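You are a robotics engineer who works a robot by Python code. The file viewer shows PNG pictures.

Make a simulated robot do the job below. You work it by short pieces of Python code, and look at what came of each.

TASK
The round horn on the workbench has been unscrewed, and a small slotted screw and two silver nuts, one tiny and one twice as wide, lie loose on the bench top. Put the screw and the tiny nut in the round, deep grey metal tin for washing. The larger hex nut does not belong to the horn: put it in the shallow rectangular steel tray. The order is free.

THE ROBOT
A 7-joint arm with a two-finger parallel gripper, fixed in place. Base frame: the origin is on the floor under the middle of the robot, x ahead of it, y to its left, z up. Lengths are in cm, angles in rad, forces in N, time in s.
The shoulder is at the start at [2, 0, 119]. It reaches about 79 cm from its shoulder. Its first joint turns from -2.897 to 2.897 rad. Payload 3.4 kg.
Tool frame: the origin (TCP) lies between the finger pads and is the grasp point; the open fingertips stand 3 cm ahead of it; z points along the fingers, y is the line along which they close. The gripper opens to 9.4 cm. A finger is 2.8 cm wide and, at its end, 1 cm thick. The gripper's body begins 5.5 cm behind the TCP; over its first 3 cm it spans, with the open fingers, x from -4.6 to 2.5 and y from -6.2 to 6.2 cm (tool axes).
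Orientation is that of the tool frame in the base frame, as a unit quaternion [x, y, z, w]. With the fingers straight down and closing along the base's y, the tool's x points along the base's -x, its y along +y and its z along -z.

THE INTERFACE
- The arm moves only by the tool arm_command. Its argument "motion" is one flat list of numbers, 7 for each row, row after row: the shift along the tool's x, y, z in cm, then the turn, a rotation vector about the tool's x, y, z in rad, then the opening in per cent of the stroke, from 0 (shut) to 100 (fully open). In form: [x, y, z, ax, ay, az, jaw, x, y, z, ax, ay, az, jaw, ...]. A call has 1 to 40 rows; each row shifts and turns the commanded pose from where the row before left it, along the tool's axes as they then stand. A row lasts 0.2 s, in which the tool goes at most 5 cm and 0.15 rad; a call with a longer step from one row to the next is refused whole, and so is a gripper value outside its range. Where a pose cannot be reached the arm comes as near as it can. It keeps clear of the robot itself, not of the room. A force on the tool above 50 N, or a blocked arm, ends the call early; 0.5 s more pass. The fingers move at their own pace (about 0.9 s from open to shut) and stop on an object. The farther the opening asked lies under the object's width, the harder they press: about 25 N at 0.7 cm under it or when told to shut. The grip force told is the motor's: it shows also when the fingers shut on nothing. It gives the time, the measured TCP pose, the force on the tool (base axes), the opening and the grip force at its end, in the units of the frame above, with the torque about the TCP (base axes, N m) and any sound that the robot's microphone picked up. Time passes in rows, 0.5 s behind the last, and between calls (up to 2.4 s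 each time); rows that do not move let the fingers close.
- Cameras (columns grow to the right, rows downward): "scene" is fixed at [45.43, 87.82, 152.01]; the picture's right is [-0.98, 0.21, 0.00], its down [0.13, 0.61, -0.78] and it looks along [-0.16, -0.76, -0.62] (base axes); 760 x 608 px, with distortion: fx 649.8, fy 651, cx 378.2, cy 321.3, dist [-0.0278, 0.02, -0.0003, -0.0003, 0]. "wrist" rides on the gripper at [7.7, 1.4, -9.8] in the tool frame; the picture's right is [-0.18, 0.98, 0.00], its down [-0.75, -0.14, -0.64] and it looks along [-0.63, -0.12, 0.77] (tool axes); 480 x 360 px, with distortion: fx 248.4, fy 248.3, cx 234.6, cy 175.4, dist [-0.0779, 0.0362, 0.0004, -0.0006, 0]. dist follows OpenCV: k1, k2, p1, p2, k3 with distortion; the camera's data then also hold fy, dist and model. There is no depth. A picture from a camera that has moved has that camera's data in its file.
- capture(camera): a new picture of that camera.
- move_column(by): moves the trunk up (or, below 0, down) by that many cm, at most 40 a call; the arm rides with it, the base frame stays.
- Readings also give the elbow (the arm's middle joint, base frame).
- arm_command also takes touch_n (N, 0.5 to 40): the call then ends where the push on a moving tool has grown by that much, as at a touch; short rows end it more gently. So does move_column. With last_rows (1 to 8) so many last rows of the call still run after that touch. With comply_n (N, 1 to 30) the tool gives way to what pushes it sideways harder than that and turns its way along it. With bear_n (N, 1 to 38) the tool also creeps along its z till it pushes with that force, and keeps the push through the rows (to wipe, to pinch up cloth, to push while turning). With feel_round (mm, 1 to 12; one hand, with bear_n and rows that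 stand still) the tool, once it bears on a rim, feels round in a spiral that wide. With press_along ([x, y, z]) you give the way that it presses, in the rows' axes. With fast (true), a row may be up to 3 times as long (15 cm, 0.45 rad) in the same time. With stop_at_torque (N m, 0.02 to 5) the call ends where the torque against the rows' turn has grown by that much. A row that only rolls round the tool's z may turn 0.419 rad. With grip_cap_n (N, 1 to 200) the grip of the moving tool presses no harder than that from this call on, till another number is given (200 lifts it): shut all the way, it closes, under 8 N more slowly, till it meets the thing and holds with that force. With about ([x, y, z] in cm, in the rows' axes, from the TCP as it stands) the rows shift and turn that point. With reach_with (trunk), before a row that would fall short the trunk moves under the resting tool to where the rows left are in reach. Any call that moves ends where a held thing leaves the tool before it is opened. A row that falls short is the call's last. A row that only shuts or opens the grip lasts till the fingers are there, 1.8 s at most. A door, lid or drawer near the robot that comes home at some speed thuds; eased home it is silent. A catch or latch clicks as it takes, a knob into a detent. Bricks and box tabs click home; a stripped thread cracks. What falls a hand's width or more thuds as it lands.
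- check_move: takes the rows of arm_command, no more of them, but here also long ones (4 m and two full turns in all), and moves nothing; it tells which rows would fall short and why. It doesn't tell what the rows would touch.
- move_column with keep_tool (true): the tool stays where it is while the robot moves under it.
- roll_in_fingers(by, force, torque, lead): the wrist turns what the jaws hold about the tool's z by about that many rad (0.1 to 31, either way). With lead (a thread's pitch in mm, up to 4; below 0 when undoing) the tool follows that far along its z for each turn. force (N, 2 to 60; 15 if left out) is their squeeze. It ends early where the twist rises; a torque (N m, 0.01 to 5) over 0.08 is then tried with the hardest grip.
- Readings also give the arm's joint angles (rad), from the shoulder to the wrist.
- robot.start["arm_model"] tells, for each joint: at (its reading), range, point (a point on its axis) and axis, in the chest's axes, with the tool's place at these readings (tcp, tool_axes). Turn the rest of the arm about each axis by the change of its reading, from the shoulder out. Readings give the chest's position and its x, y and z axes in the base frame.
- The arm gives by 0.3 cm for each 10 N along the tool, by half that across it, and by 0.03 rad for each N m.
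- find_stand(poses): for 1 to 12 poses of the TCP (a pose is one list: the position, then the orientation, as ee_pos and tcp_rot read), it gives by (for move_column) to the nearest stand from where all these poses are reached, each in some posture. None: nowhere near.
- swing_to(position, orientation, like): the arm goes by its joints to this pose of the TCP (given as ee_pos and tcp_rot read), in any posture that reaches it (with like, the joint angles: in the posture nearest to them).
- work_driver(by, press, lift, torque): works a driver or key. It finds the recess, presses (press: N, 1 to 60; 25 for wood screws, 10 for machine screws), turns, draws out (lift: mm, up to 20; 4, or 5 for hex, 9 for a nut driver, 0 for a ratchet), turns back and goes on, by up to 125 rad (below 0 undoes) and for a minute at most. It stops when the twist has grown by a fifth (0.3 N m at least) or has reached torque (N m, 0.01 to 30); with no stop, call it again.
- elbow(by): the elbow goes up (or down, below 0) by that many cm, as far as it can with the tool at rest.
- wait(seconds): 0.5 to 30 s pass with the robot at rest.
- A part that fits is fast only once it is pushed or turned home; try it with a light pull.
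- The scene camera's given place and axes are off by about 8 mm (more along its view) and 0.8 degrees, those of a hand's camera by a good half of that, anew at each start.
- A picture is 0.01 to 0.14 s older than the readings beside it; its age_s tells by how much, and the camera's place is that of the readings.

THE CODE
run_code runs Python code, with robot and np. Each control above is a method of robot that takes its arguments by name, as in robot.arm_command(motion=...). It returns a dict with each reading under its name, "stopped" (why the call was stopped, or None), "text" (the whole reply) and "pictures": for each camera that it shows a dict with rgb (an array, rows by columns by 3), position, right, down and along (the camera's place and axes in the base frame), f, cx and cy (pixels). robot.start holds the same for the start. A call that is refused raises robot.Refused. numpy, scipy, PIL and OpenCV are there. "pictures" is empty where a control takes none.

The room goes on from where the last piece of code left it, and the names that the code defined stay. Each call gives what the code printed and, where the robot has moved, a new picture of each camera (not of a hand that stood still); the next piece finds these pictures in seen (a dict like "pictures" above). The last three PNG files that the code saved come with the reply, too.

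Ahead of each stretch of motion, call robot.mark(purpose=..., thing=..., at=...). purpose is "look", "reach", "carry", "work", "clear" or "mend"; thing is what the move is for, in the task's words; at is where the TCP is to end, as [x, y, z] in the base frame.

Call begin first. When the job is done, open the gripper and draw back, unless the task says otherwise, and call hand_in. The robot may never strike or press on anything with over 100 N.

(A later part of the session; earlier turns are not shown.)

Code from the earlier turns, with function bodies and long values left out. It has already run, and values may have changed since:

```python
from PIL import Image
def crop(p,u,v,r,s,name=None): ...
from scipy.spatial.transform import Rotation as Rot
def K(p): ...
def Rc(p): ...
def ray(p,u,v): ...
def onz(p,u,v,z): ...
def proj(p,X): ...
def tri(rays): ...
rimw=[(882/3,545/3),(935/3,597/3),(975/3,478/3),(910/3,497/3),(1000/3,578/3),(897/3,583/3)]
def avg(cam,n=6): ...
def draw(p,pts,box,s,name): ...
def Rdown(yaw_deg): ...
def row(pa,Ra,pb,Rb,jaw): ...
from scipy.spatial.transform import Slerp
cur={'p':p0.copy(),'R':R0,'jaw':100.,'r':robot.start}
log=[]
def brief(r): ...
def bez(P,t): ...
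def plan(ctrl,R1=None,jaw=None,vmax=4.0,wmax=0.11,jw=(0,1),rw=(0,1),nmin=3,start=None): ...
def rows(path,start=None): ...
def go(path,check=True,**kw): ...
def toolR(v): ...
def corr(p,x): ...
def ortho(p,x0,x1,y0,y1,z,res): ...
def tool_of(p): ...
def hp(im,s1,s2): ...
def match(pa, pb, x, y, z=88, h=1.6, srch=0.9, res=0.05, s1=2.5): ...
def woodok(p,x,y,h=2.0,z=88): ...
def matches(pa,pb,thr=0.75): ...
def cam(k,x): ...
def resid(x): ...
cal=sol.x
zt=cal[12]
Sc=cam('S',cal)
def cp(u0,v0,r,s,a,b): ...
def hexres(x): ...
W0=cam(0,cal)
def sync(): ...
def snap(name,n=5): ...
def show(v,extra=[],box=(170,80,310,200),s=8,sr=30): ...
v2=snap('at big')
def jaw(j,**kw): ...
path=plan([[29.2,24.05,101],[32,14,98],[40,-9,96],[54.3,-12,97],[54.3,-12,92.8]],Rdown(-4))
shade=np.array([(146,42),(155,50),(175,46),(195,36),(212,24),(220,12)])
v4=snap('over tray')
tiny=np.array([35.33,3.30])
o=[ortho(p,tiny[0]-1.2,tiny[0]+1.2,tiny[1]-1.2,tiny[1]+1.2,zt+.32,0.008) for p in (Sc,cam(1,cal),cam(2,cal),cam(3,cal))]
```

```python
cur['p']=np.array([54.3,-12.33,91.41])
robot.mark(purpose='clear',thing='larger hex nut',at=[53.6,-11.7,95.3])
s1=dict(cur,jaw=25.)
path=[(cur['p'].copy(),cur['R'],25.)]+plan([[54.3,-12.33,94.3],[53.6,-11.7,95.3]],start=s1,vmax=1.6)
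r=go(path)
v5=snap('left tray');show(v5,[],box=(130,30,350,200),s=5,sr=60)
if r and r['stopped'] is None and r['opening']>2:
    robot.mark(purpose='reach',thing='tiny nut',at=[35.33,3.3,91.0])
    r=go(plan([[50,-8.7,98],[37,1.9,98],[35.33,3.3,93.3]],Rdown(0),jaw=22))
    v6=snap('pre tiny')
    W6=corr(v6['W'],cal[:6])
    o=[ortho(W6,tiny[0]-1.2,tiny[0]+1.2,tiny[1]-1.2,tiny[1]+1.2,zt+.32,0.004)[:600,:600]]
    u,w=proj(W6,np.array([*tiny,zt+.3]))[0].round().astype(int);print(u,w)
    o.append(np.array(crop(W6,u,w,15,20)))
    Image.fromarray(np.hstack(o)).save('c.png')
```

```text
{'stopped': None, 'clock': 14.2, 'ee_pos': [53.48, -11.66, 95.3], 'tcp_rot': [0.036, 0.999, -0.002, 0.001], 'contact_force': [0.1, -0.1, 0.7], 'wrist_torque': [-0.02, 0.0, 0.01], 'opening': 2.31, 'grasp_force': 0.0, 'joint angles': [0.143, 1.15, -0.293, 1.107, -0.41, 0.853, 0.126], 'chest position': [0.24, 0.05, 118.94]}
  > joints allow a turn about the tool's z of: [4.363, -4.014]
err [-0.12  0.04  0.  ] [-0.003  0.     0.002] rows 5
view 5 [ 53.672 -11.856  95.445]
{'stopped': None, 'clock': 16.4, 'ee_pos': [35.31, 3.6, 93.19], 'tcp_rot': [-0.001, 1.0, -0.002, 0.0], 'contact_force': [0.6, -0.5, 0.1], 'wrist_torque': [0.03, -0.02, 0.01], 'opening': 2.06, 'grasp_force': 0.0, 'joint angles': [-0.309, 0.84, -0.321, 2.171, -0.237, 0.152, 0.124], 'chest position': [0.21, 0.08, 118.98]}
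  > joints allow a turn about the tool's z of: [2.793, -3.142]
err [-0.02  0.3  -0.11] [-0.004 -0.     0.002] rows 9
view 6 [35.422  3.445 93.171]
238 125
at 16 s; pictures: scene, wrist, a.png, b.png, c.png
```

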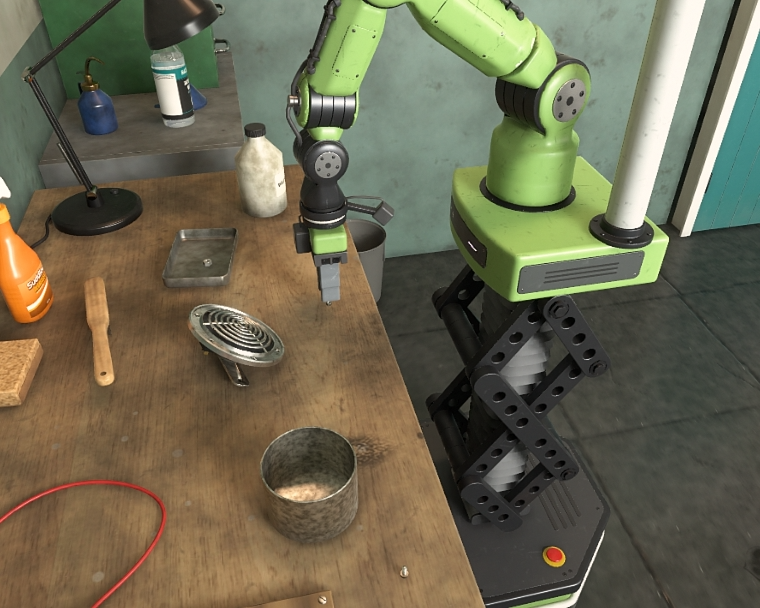

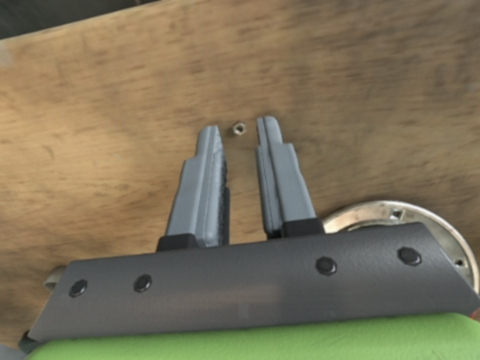

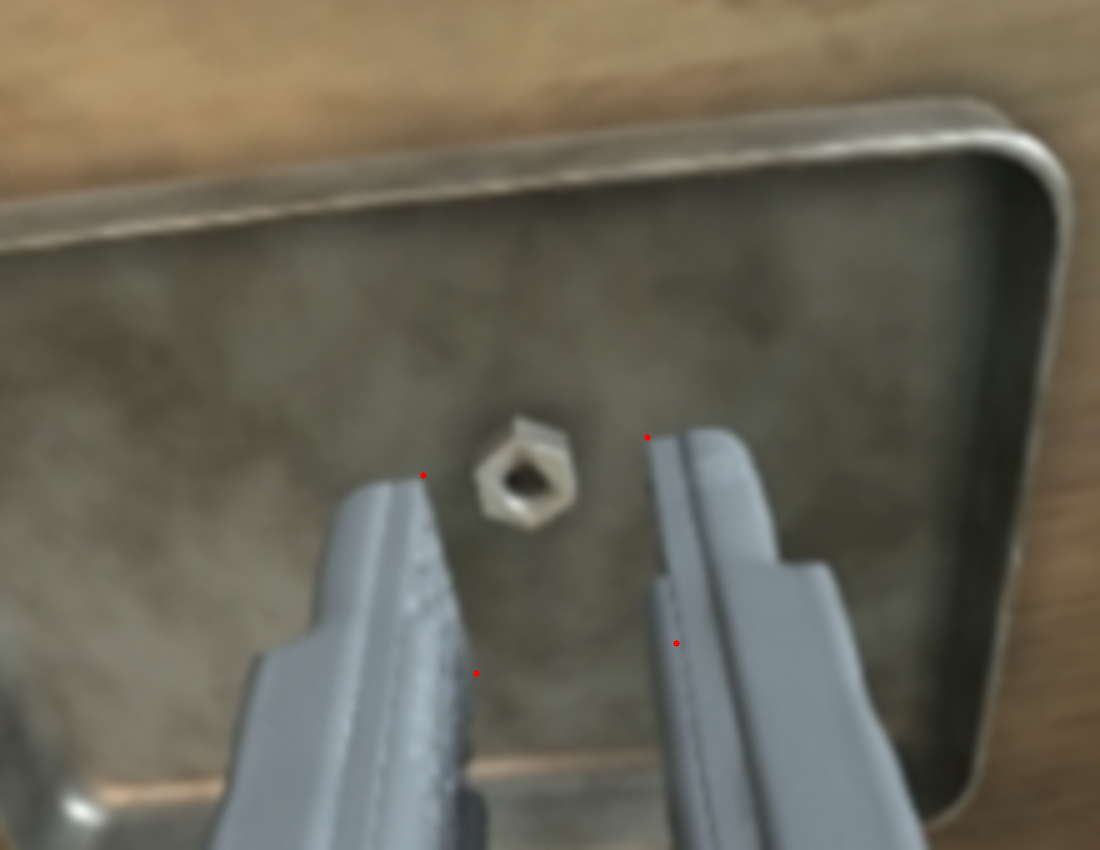

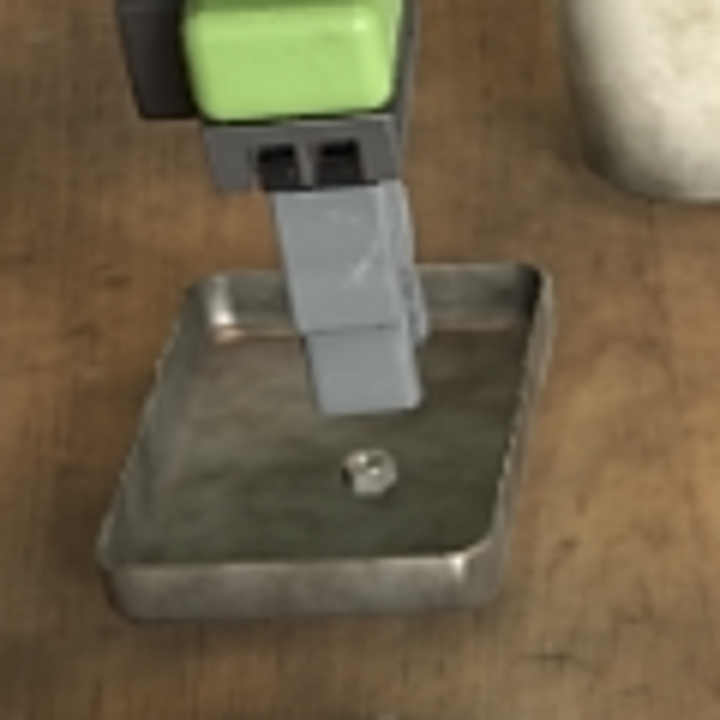

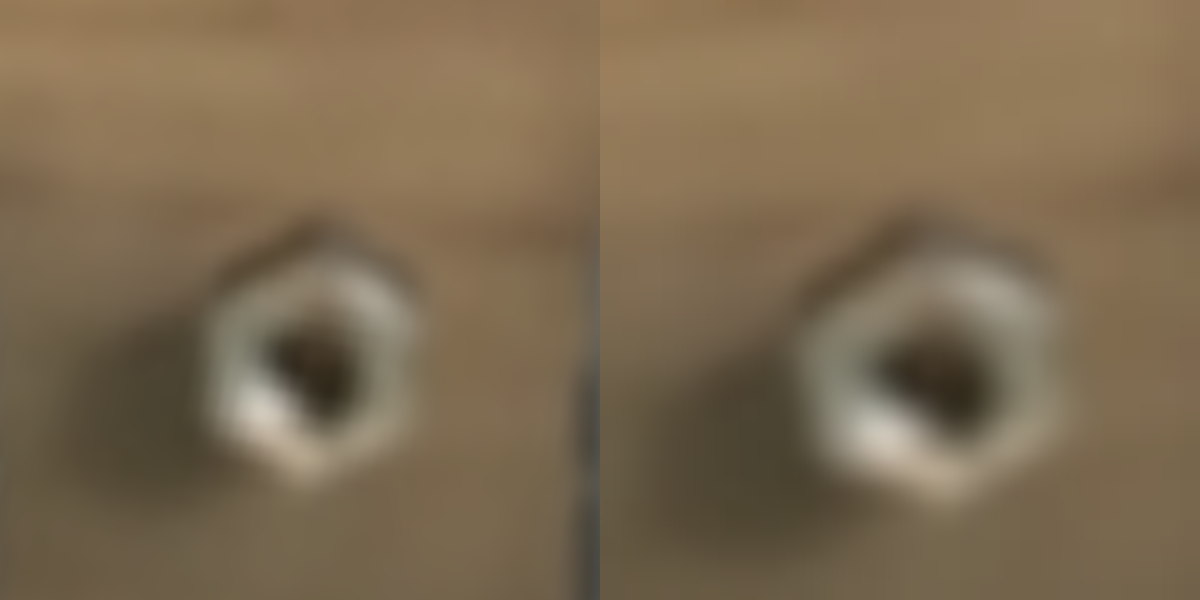

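```python
path=plan([[35.54,3.36,92.6],[35.54,3.36,92.0],[35.54,3.36,91.4]],Rdown(-2),vmax=0.5)[:-1]
z0=path[-1][0][2]
path+=[(np.array([35.54,3.36,z]),Rdown(-2),22.) for z in np.arange(z0-0.2,90.5,-0.15)]
r=go(path,touch_n=2.5)
v7=snap('at tiny');show(v7,[[35.5,3.35,zt+.32]],box=(195,105,285,175),s=12)
```

```text
{'stopped': "stopped in row 11: the force on the tool changed by as much as was asked; the commanded pose now lies on the row's line, as far along as the tool got", 'clock': 19.1, 'ee_pos': [35.18, 3.41, 90.93], 'tcp_rot': [0.016, 1.0, 0.002, -0.002], 'contact_force': [1.4, 0.6, 1.1], 'wrist_torque': [-0.03, -0.03, 0.01], 'opening': 2.06, 'grasp_force': 0.1, 'joint angles': [-0.291, 0.906, -0.307, 2.15, -0.246, 0.108, 0.161], 'chest position': [0.2, 0.09, 118.97]}
  > joints allow a turn about the tool's z of: [2.793, -3.142]
  > stopped in row 11: the force on the tool changed by as much as was asked; the commanded pose now lies on the row's line, as far along as the tool got
err [-0.36   0.05   0.361] [0.004 0.004 0.003] rows 11
view 7 [35.221  3.269 90.967]
at 19 s; pictures: scene, wrist, a.png, b.png
```

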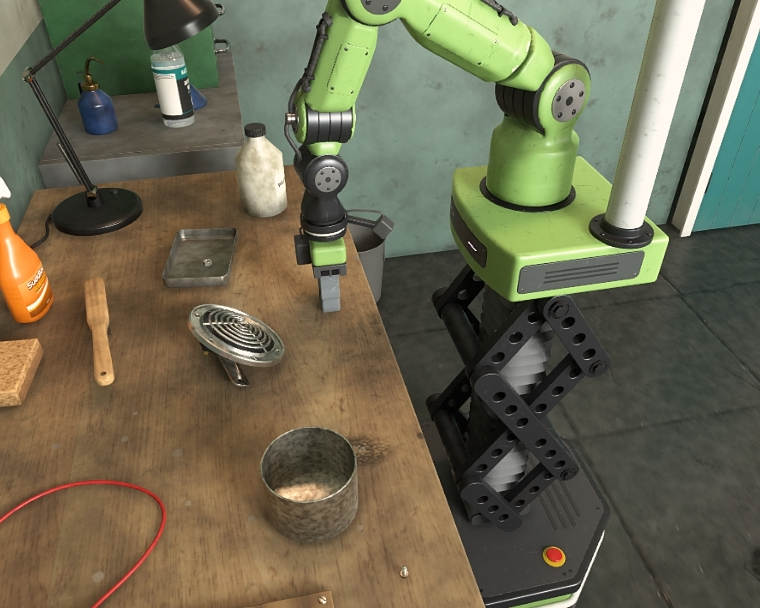

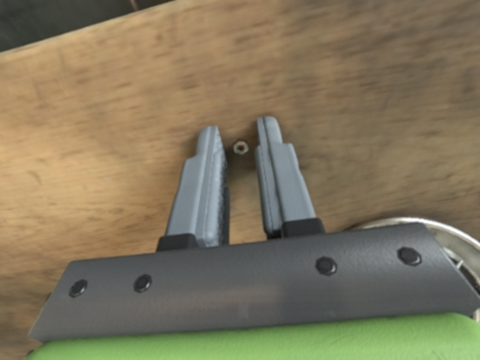

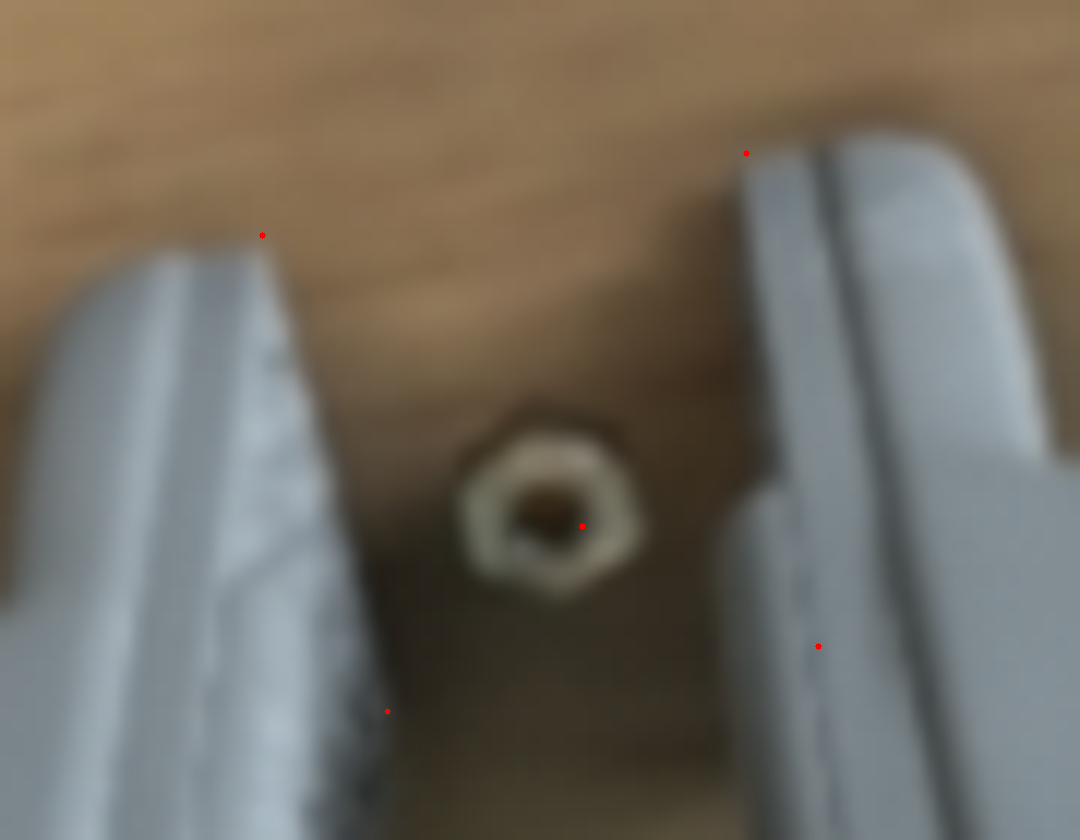

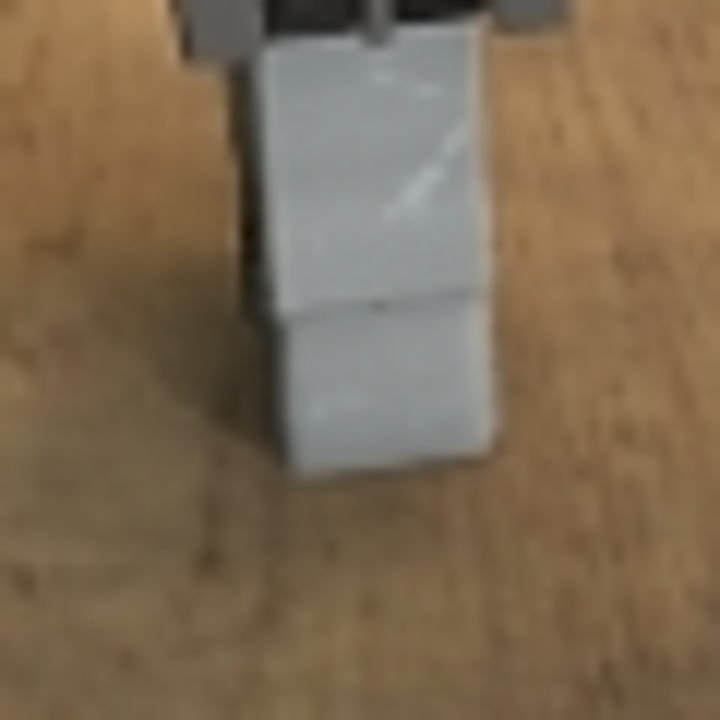

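```python
r=jaw(0,grip_cap_n=15)
v8=snap('grip tiny');show(v8,[],box=(195,105,285,175),s=12)
def circ(pts):
    pts=np.array(pts)[:,:2];A=np.c_[2*pts,np.ones(len(pts))];s=np.linalg.lstsq(A,(pts**2).sum(1),rcond=None)[0];return s[:2],np.sqrt(s[2]+s[0]**2+s[1]**2)
rim=[cp(310,485,70,6,*ab) for ab in [(126,300),(230,135),(410,73),(600,125),(695,270),(620,432),(530,495),(380,523),(200,462)]]
for h in (7,7.5,8,8.5):
    print(h,circ([onz(Sc,*uv,zt+h) for uv in rim]),circ([onz(W0,*uv,zt+h) for uv in rimw]))
print('base',circ([onz(Sc,*cp(310,485,70,6,*ab),zt) for ab in [(200,665),(290,742),(420,772),(570,735),(670,650),(708,570)]]))
```

```text
{'stopped': None, 'clock': 20.4, 'ee_pos': [35.23, 3.42, 90.93], 'tcp_rot': [0.017, 1.0, 0.0, -0.003], 'contact_force': [0.9, 0.2, -0.3], 'wrist_torque': [-0.03, -0.01, -0.02], 'opening': 0.74, 'grasp_force': 20.3, 'joint angles': [-0.295, 0.908, -0.307, 2.147, -0.243, 0.112, 0.164], 'chest position': [0.2, 0.09, 118.98]}
  > mean force: [0.26, -0.04, 0.92]
  > joints allow a turn about the tool's z of: [2.793, -3.142]
view 8 [35.434  3.365 90.918]
7 (array([43.132, 40.285]), np.float64(5.137273490044079)) (array([43.579, 40.772]), np.float64(5.109772454994327))
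7.5 (array([43.152, 40.698]), np.float64(5.091482362272453)) (array([43.11, 40.63]), np.float64(5.039889683445069))
8 (array([43.171, 41.111]), np.float64(5.045691234500404)) (array([42.641, 40.488]), np.float64(4.970006911896106))
8.5 (array([43.19 , 41.524]), np.float64(4.999900106728009)) (array([42.173, 40.346]), np.float64(4.900124140347077))
base (array([43.055, 40.557]), np.float64(5.221521174125046))
at 20 s; pictures: scene, wrist, a.png, b.png
```

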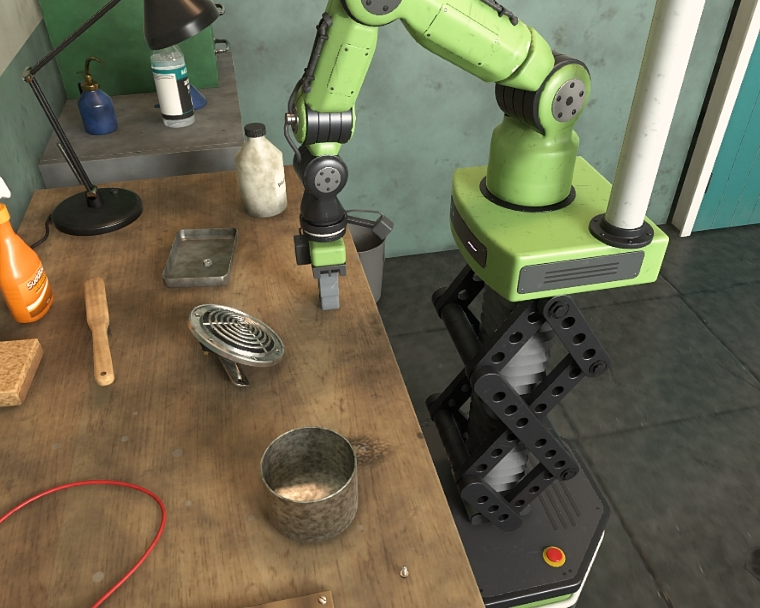

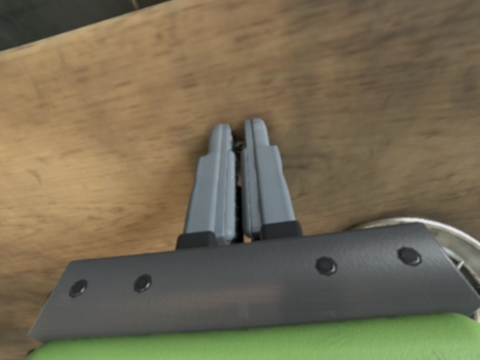

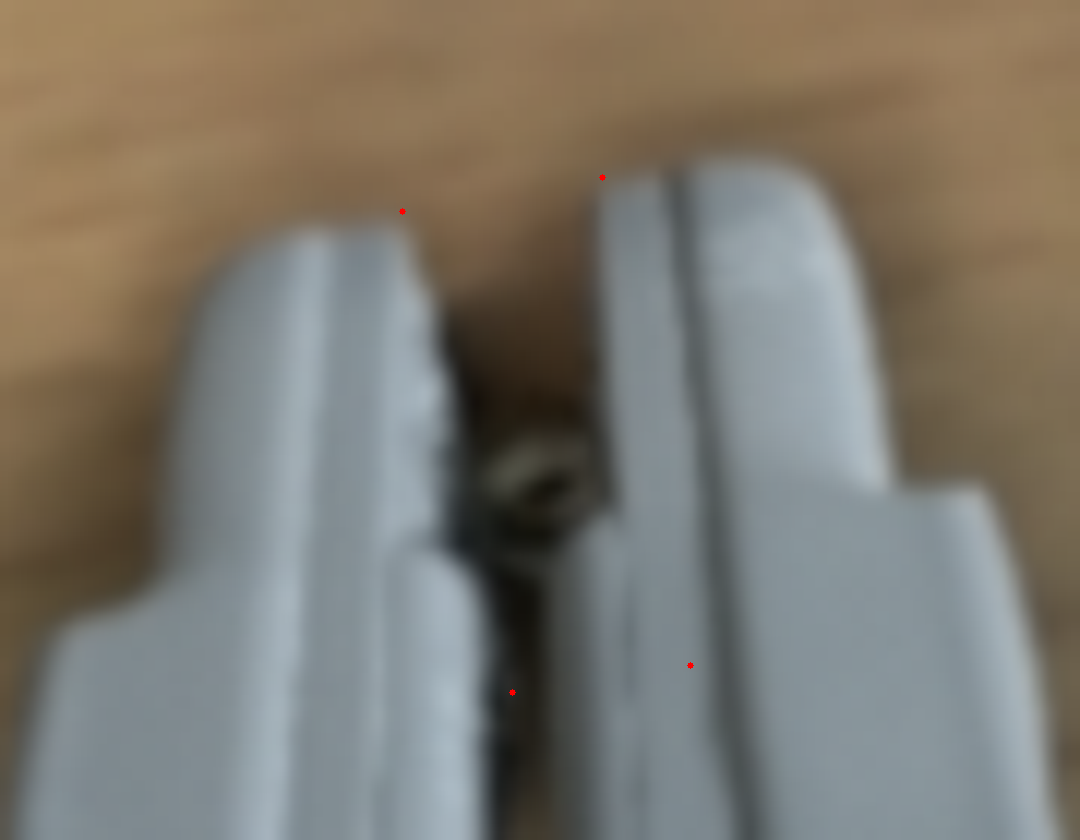

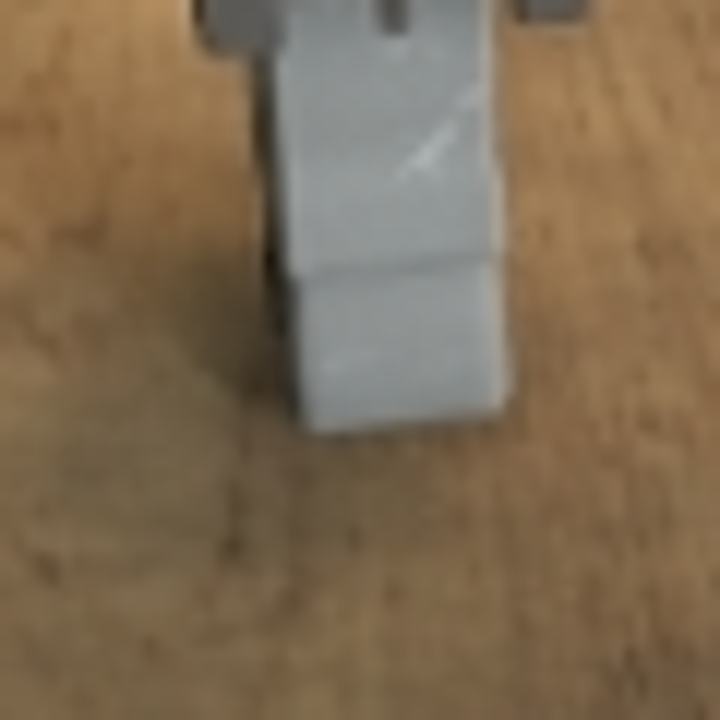

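```python
def Rlean(yaw,tilt): return Rot.from_euler('z',yaw,degrees=True)*Rot.from_euler('y',-tilt,degrees=True)*Rot.from_quat([0,1,0,0])
def plan2(segs,R1=None,jaw=None,vmax=4.0,wmax=0.11,jw=(0,1),rw=(0,1),start=None,ramp=(3,3)):
    s0=start or cur
    R1=R1 if R1 is not None else s0['R']; jaw=s0['jaw'] if jaw is None else jaw
    pts=[np.array(s0['p'],float)]
    for c in segs:
        C=[pts[-1]]+list(c); pts+=[bez(C,t) for t in np.linspace(0,1,200)[1:]]
    pts=np.array(pts);L=np.r_[0,np.cumsum(np.linalg.norm(np.diff(pts,axis=0),axis=1))]
    ang=(s0['R'].inv()*R1).magnitude();sl=Slerp([0,1],Rot.concatenate([s0['R'],R1]));n=3
    while True:
        k=np.arange(n)+.5
        v=np.sin(np.pi/2*np.clip(np.minimum(k/ramp[0],(n-k)/ramp[1]),0,1)); s=np.cumsum(v)/v.sum()
        fr=np.clip((s-rw[0])/(rw[1]-rw[0]),0,1); fr=.5*fr+.5*fr*fr*(3-2*fr)
        if np.diff(np.r_[0,s]).max()*L[-1]<=vmax and np.diff(np.r_[0,fr]).max()*ang<=wmax: break
        n+=1
    return [(np.array([np.interp(si*L[-1],L,pts[:,k]) for k in range(3)]),sl(min(f,1)),s0['jaw']+(jaw-s0['jaw'])*np.clip((si-jw[0])/(jw[1]-jw[0]),0,1)) for si,f in zip(s,fr)]
zt=87.93
tin=np.array([43.13,40.65]);rimz=zt+7.5
def hull(op):
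    P=[]
    for z in np.linspace(-5.5,3,18):
        w=op/2+(1.1 if z>0.2 else 2.1)
        P+=[[x,y,z] for x in(-1.45,0,1.45) for y in(-w,0,w)]
    P+=[[x,y,-5.5] for x in np.linspace(-4.6,2.5,15) for y in np.linspace(-6.2,6.2,25)]
    P+=[[7.7+a,1.4+b,-9.8+c] for a in(-2,0,2,4) for b in(-2,0,2) for c in(-2,2)]
    return np.array(P)
def tinclear(p,R,op):
    X=p+R.apply(hull(op));d=np.abs(np.linalg.norm(X[:,:2]-tin,axis=1)-5.07)
    return np.hypot(d,np.clip(X[:,2]-rimz,0,None)).min()
Rt=Rlean(45,9);print(Rt.apply([0,0,1]))
rad=np.array([np.cos(np.pi/4),np.sin(np.pi/4),0])
def tcp_for(tip,R): return np.array(tip)-R.apply([0,0,3])
tipin=np.array([*tin,0])+0.5*rad
pin=tcp_for(tipin+[0,0,90.0],Rt);pover=tcp_for(tipin-0.4*rad+[0,0,95.0],Rt)
cur['p']=np.array([35.32,3.38,90.93])
path=plan2([[[35.32,3.38,103],[36,18,103],pover+[-0.3,-0.3,10],pover],[pin]],Rt,rw=(.06,.78),ramp=(3.5,5))
for p,R,j in path: print(p,round(tinclear(p,R,.75),1),round(np.hypot(p[0]-49.3,p[1]-12.9),1))
print(robot.check_move(motion=rows(path+[(pin-[0,0,1.6],Rt,0)]))['text'], tinclear(pin-[0,0,1.5],Rt,2.1))
print('floor far edge',[ (h,np.linalg.norm(onz(Sc,*cp(310,485,70,6,450,345),zt+h)[:2]-tin)) for h in (0,.3,1)])
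```

```text
[ 0.111  0.111 -0.988]
[35.321  3.407 91.753] 26.3 16.9
[35.348  3.813 94.021] 26.2 16.7
[35.488  5.39  96.932] 25.1 15.7
[35.815  8.19  99.308] 23.1 14.3
[ 36.282  11.482 100.924] 20.9 13.1
[ 36.852  14.961 102.053] 18.7 12.6
[ 37.5    18.515 102.858] 16.2 13.1
[ 38.216  22.105 103.413] 12.9 14.4
[ 38.993  25.71  103.742] 9.8 16.4
[ 39.826  29.316 103.821] 7.1 19.0
[ 40.714  32.9   103.567] 5.4 21.8
[ 41.641  36.385 102.76 ] 4.1 24.7
[ 42.5    39.337 100.853] 3.0 27.3
[42.877 40.397 97.826] 2.9 28.2
[43.024 40.544 95.216] 2.1 28.3
[43.119 40.639 93.54 ] 2.0 28.4
[43.152 40.672 92.963] 2.0 28.4
every row is in reach 1.0883911152108323
floor far edge [(0, np.float64(4.538805884601101)), (0.3, np.float64(4.300679486619154)), (1, np.float64(3.746115122306518))]
at 20 s; pictures: scene, wrist
```

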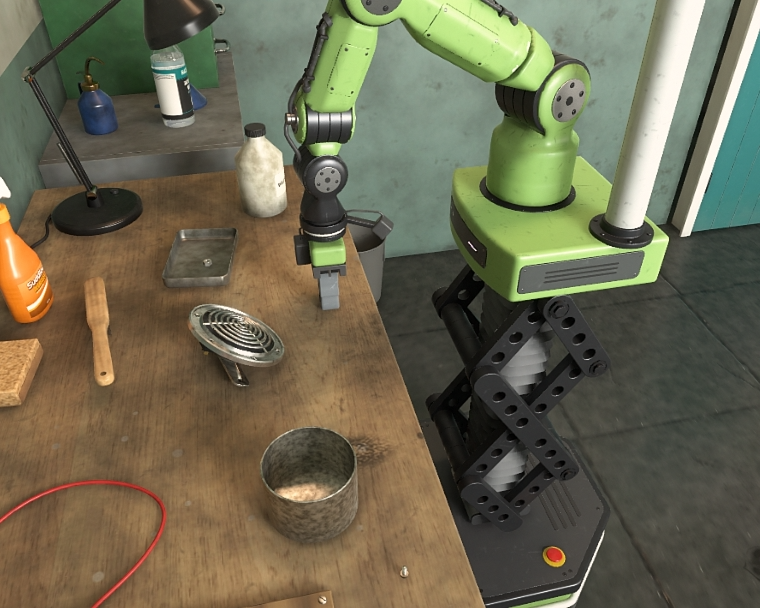

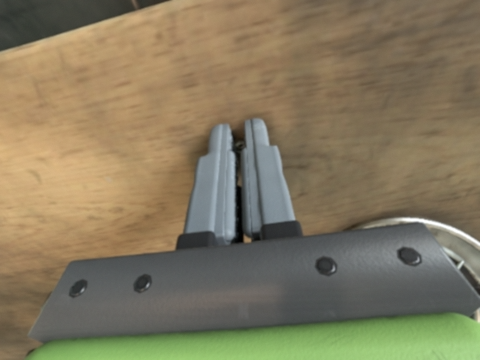

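```python
robot.mark(purpose='carry',thing='tiny nut',at=[43.15,40.67,91.5])
r=go(path)
v9=snap('in tin');show(v9,[],box=(195,105,285,175),s=12,sr=90)
```

```text
{'stopped': None, 'clock': 24.1, 'ee_pos': [42.94, 40.97, 92.99], 'tcp_rot': [-0.383, 0.92, 0.03, 0.074], 'contact_force': [0.4, 1.0, -0.5], 'wrist_torque': [0.01, 0.0, 0.05], 'opening': 0.74, 'grasp_force': 20.6, 'joint angles': [-0.799, 1.248, -0.063, 0.962, -0.082, 0.768, 0.058], 'chest position': [0.16, 0.22, 118.96]}
  > joints allow a turn about the tool's z of: [4.014, -4.014]
err [-0.212  0.298  0.027] [ 0.001 -0.003  0.003] rows 17
view 9 [43.105 40.919 92.976]
at 24 s; pictures: scene, wrist, a.png, b.png
```

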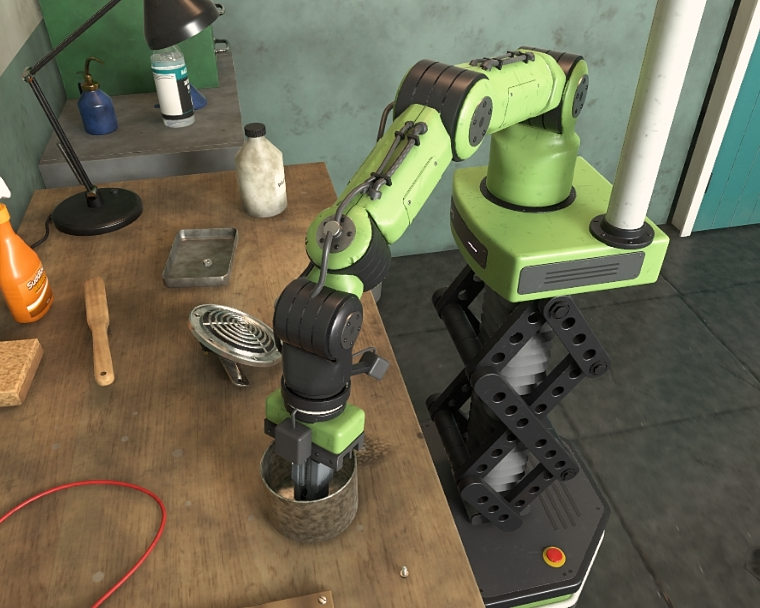

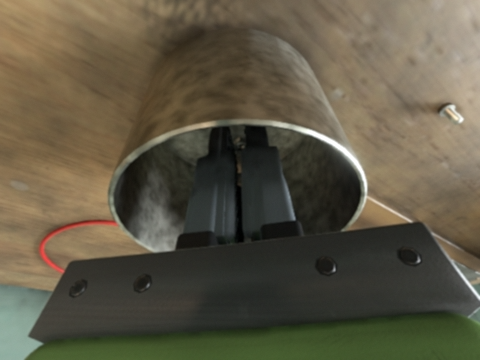

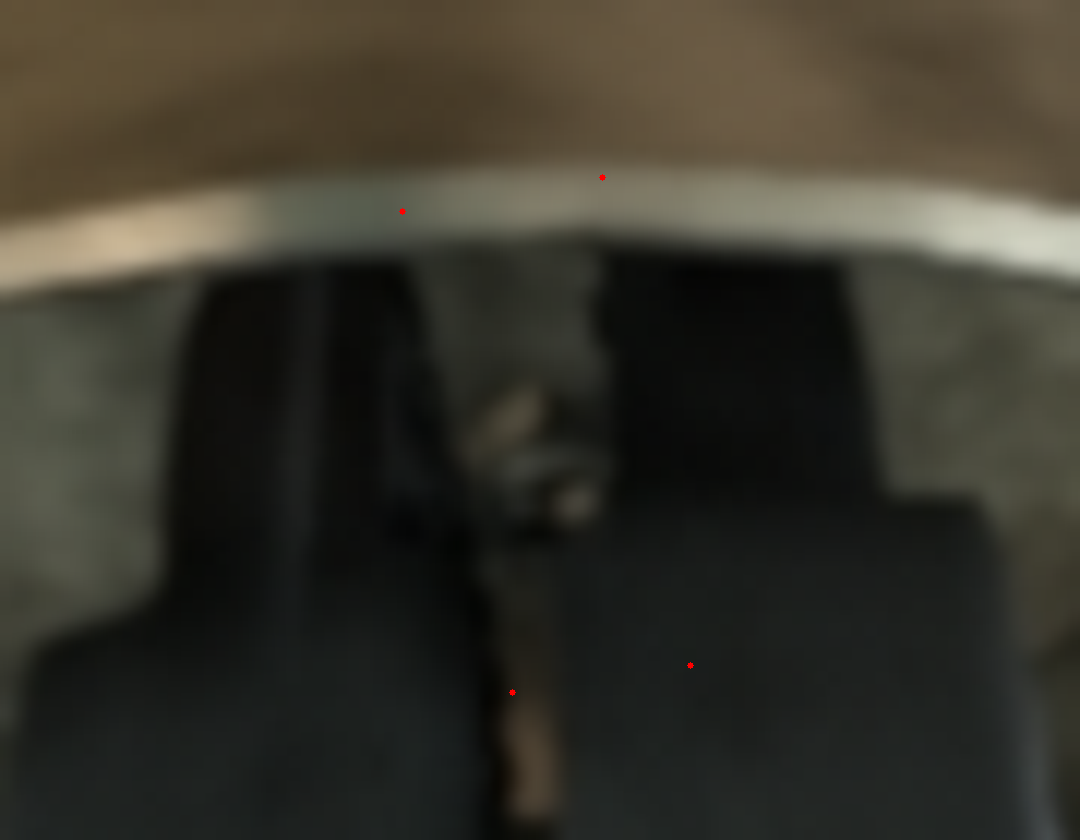

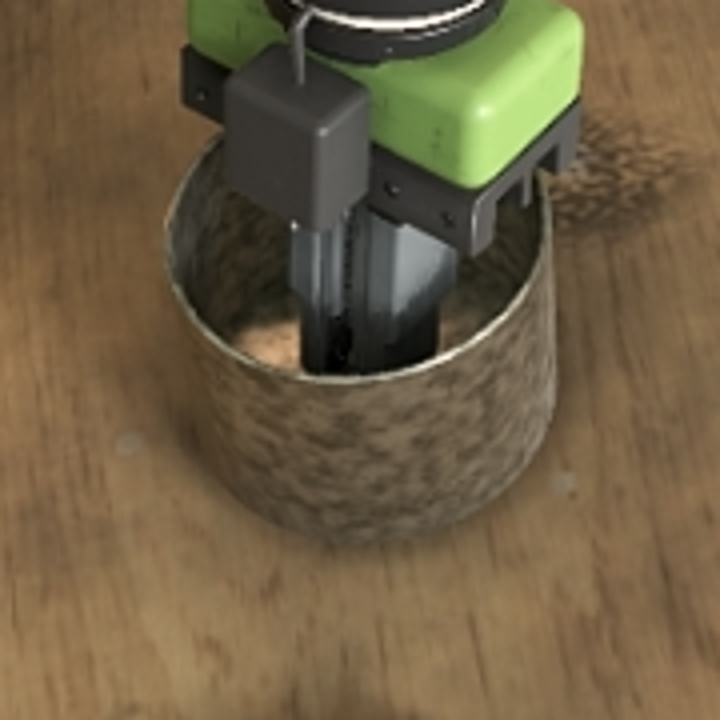

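```python
r=go(plan([cur['p']-[0,0,1.5]],vmax=0.35),touch_n=2.5)
v10=snap('tin floor')
W9=corr(v9['W'],cal[:6]);W10=corr(v10['W'],cal[:6])
scr=np.array([35.0,51.55])
ims=[]
for p in (W9,W10,Sc):
    uv=proj(p,np.array([[*scr,zt+h] for h in (0,.3,1.5)]));u,w=uv.mean(0).round().astype(int);print(u,w)
    draw(p,uv,(u-20,w-20,u+20,w+20),10,'t.png');ims.append(np.array(Image.open('t.png')))
import os;os.remove('t.png')
Image.fromarray(np.hstack(ims)).save('a.png')
```

```text
{'stopped': None, 'clock': 25.7, 'ee_pos': [42.98, 40.8, 91.58], 'tcp_rot': [-0.383, 0.92, 0.031, 0.074], 'contact_force': [-0.5, 0.1, 0.3], 'wrist_torque': [0.03, -0.02, -0.03], 'opening': 0.74, 'grasp_force': 20.5, 'joint angles': [-0.798, 1.278, -0.063, 0.951, -0.08, 0.747, 0.056], 'chest position': [0.17, 0.21, 118.96]}
  > joints allow a turn about the tool's z of: [4.014, -4.014]
err [-0.125 -0.119  0.104] [ 0.002  0.001 -0.001] rows 7
view 10 [43.094 40.612 91.496]
453 111
471 127
404 572
at 26 s; pictures: scene, wrist, a.png
```

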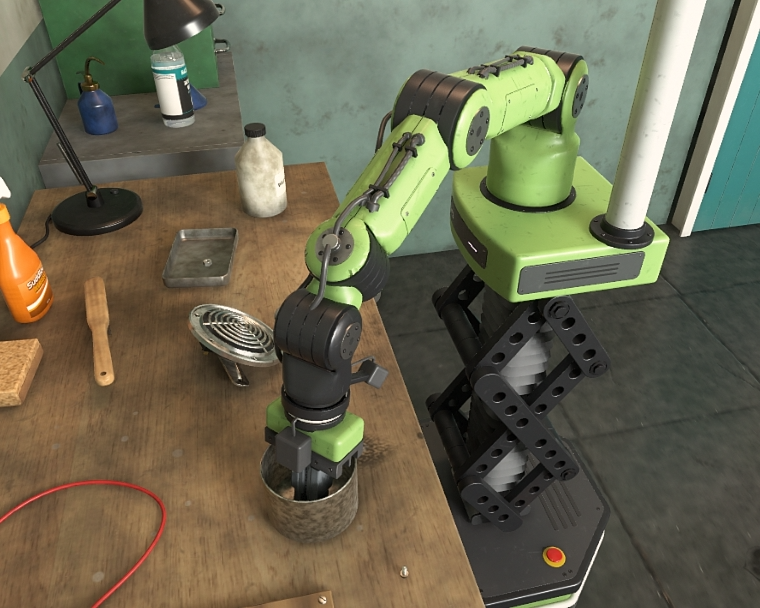

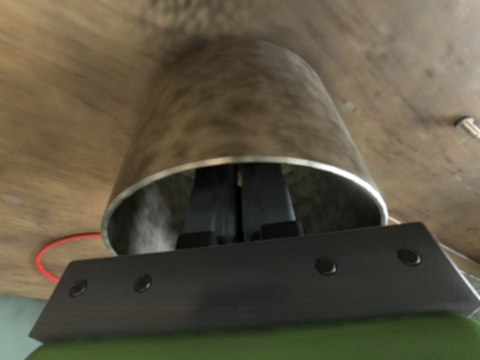

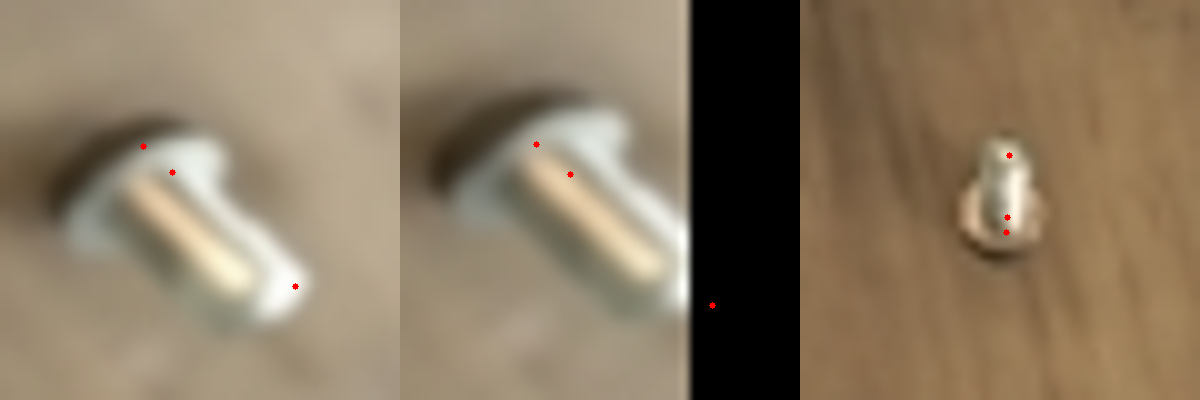

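```python
cur['p']=np.array([43.05,40.75,91.52])
pout=np.array([42.3,41.0,100.6])
robot.mark(purpose='clear',thing='tiny nut',at=[float(x) for x in pout])
s1=dict(cur,jaw=22.)
path=[(cur['p'].copy(),cur['R'],22.)]+plan2([[[43.0,40.7,98],pout]],start=s1,vmax=2.5,ramp=(2,2))
print([round(tinclear(p,R,2.1),1) for p,R,j in path])
r=go(path)
v11=snap('left tin');show(v11,[],box=(150,30,330,190),s=6,sr=90)
```

```text
[np.float64(1.1), np.float64(1.2), np.float64(1.3), np.float64(1.4), np.float64(2.0), np.float64(2.4), np.float64(2.7)]
{'stopped': None, 'clock': 28.0, 'ee_pos': [42.34, 41.11, 100.73], 'tcp_rot': [-0.383, 0.92, 0.03, 0.074], 'contact_force': [0.2, 0.7, 0.3], 'wrist_torque': [0.0, -0.04, 0.0], 'opening': 2.03, 'grasp_force': 0.1, 'joint angles': [-0.81, 1.082, -0.059, 1.016, -0.079, 0.88, 0.063], 'chest position': [0.17, 0.22, 118.96]}
  > joints allow a turn about the tool's z of: [4.014, -4.014]
err [0.04 0.11 0.13] [0.001 0.001 0.002] rows 7
view 11 [ 42.381  41.    100.752]
at 28 s; pictures: scene, wrist, a.png, b.png
```

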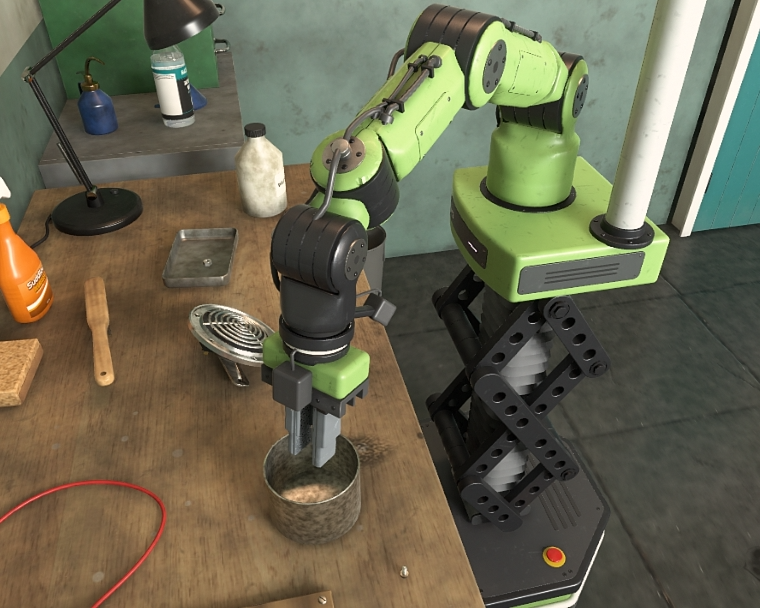

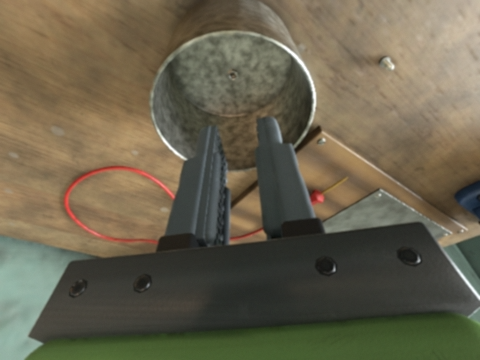

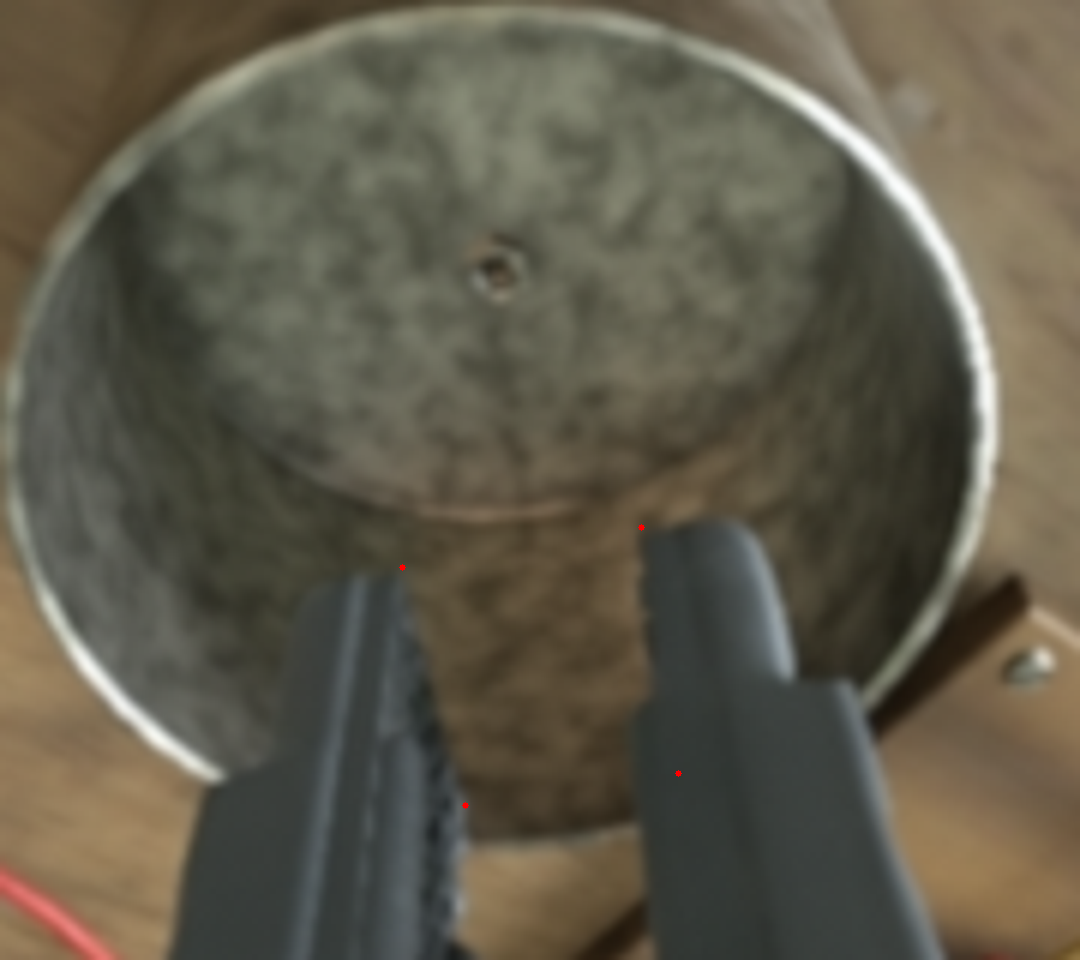

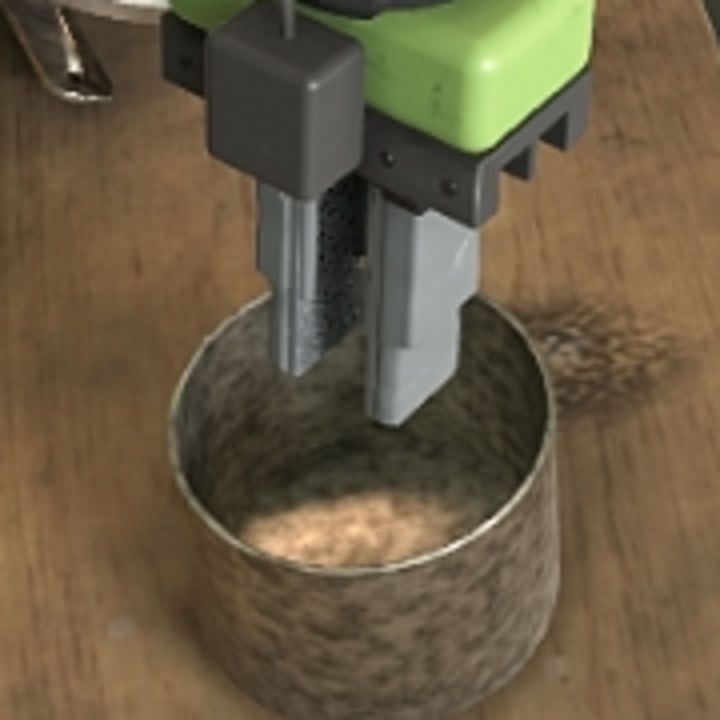

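```python
ims=[np.array(crop(p,312,485,65,4)) for p in (v8['S'],v9['S'],v10['S'],v11['S'])]
Image.fromarray(np.vstack([np.hstack(ims[:2]),np.hstack(ims[2:])])).save('a.png')
W11=corr(v11['W'],cal[:6])
r11=[(150+a/6-.5,30+b/6-.5) for a,b in [(10,430),(70,240),(250,70),(490,10),(700,50),(880,170),(988,400),(950,590),(160,740),(50,610)]]
print(circ([onz(W11,*uv,rimz) for uv in r11]))
print('nut',onz(W11,150+497/6-.5,30+270/6-.5,zt+.5))
a=np.linspace(0,2*np.pi,40);C=np.c_[tin[0]+5.07*np.cos(a),tin[1]+5.07*np.sin(a),np.full(40,rimz)]
ims=[]
for p in (W9,W10,W11):
    draw(p,proj(p,C),(80,20,400,280),2,'t.png');ims.append(np.array(Image.open('t.png')))
os.remove('t.png');Image.fromarray(np.hstack(ims)).save('b.png')
print(log[-1]['text'])
```

```text
(array([42.905, 40.992]), np.float64(5.1614563973792125))
nut [43.326 41.395 88.43 ]
clock: 28.0
ee_pos: [42.34, 41.11, 100.73]
tcp_rot: [-0.383, 0.92, 0.03, 0.074]
contact_force: [0.2, 0.7, 0.3]
wrist_torque: [0.0, -0.04, 0.0]
opening: 2.03
grasp_force: 0.1
joint angles: [-0.81, 1.082, -0.059, 1.016, -0.079, 0.88, 0.063]
elbow: [23.16, 21.65, 131.19]
joints allow a turn about the tool's z of: [4.014, -4.014]
trunk travel left (down, up): [-31.0, 7.6]
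chest position: [0.17, 0.22, 118.96]
chest axes: [[1.0, 0.0, -0.0016], [0.0, 1.0, -0.0022], [0.0016, 0.0022, 1.0]]
at 28 s; pictures: a.png, b.png
```

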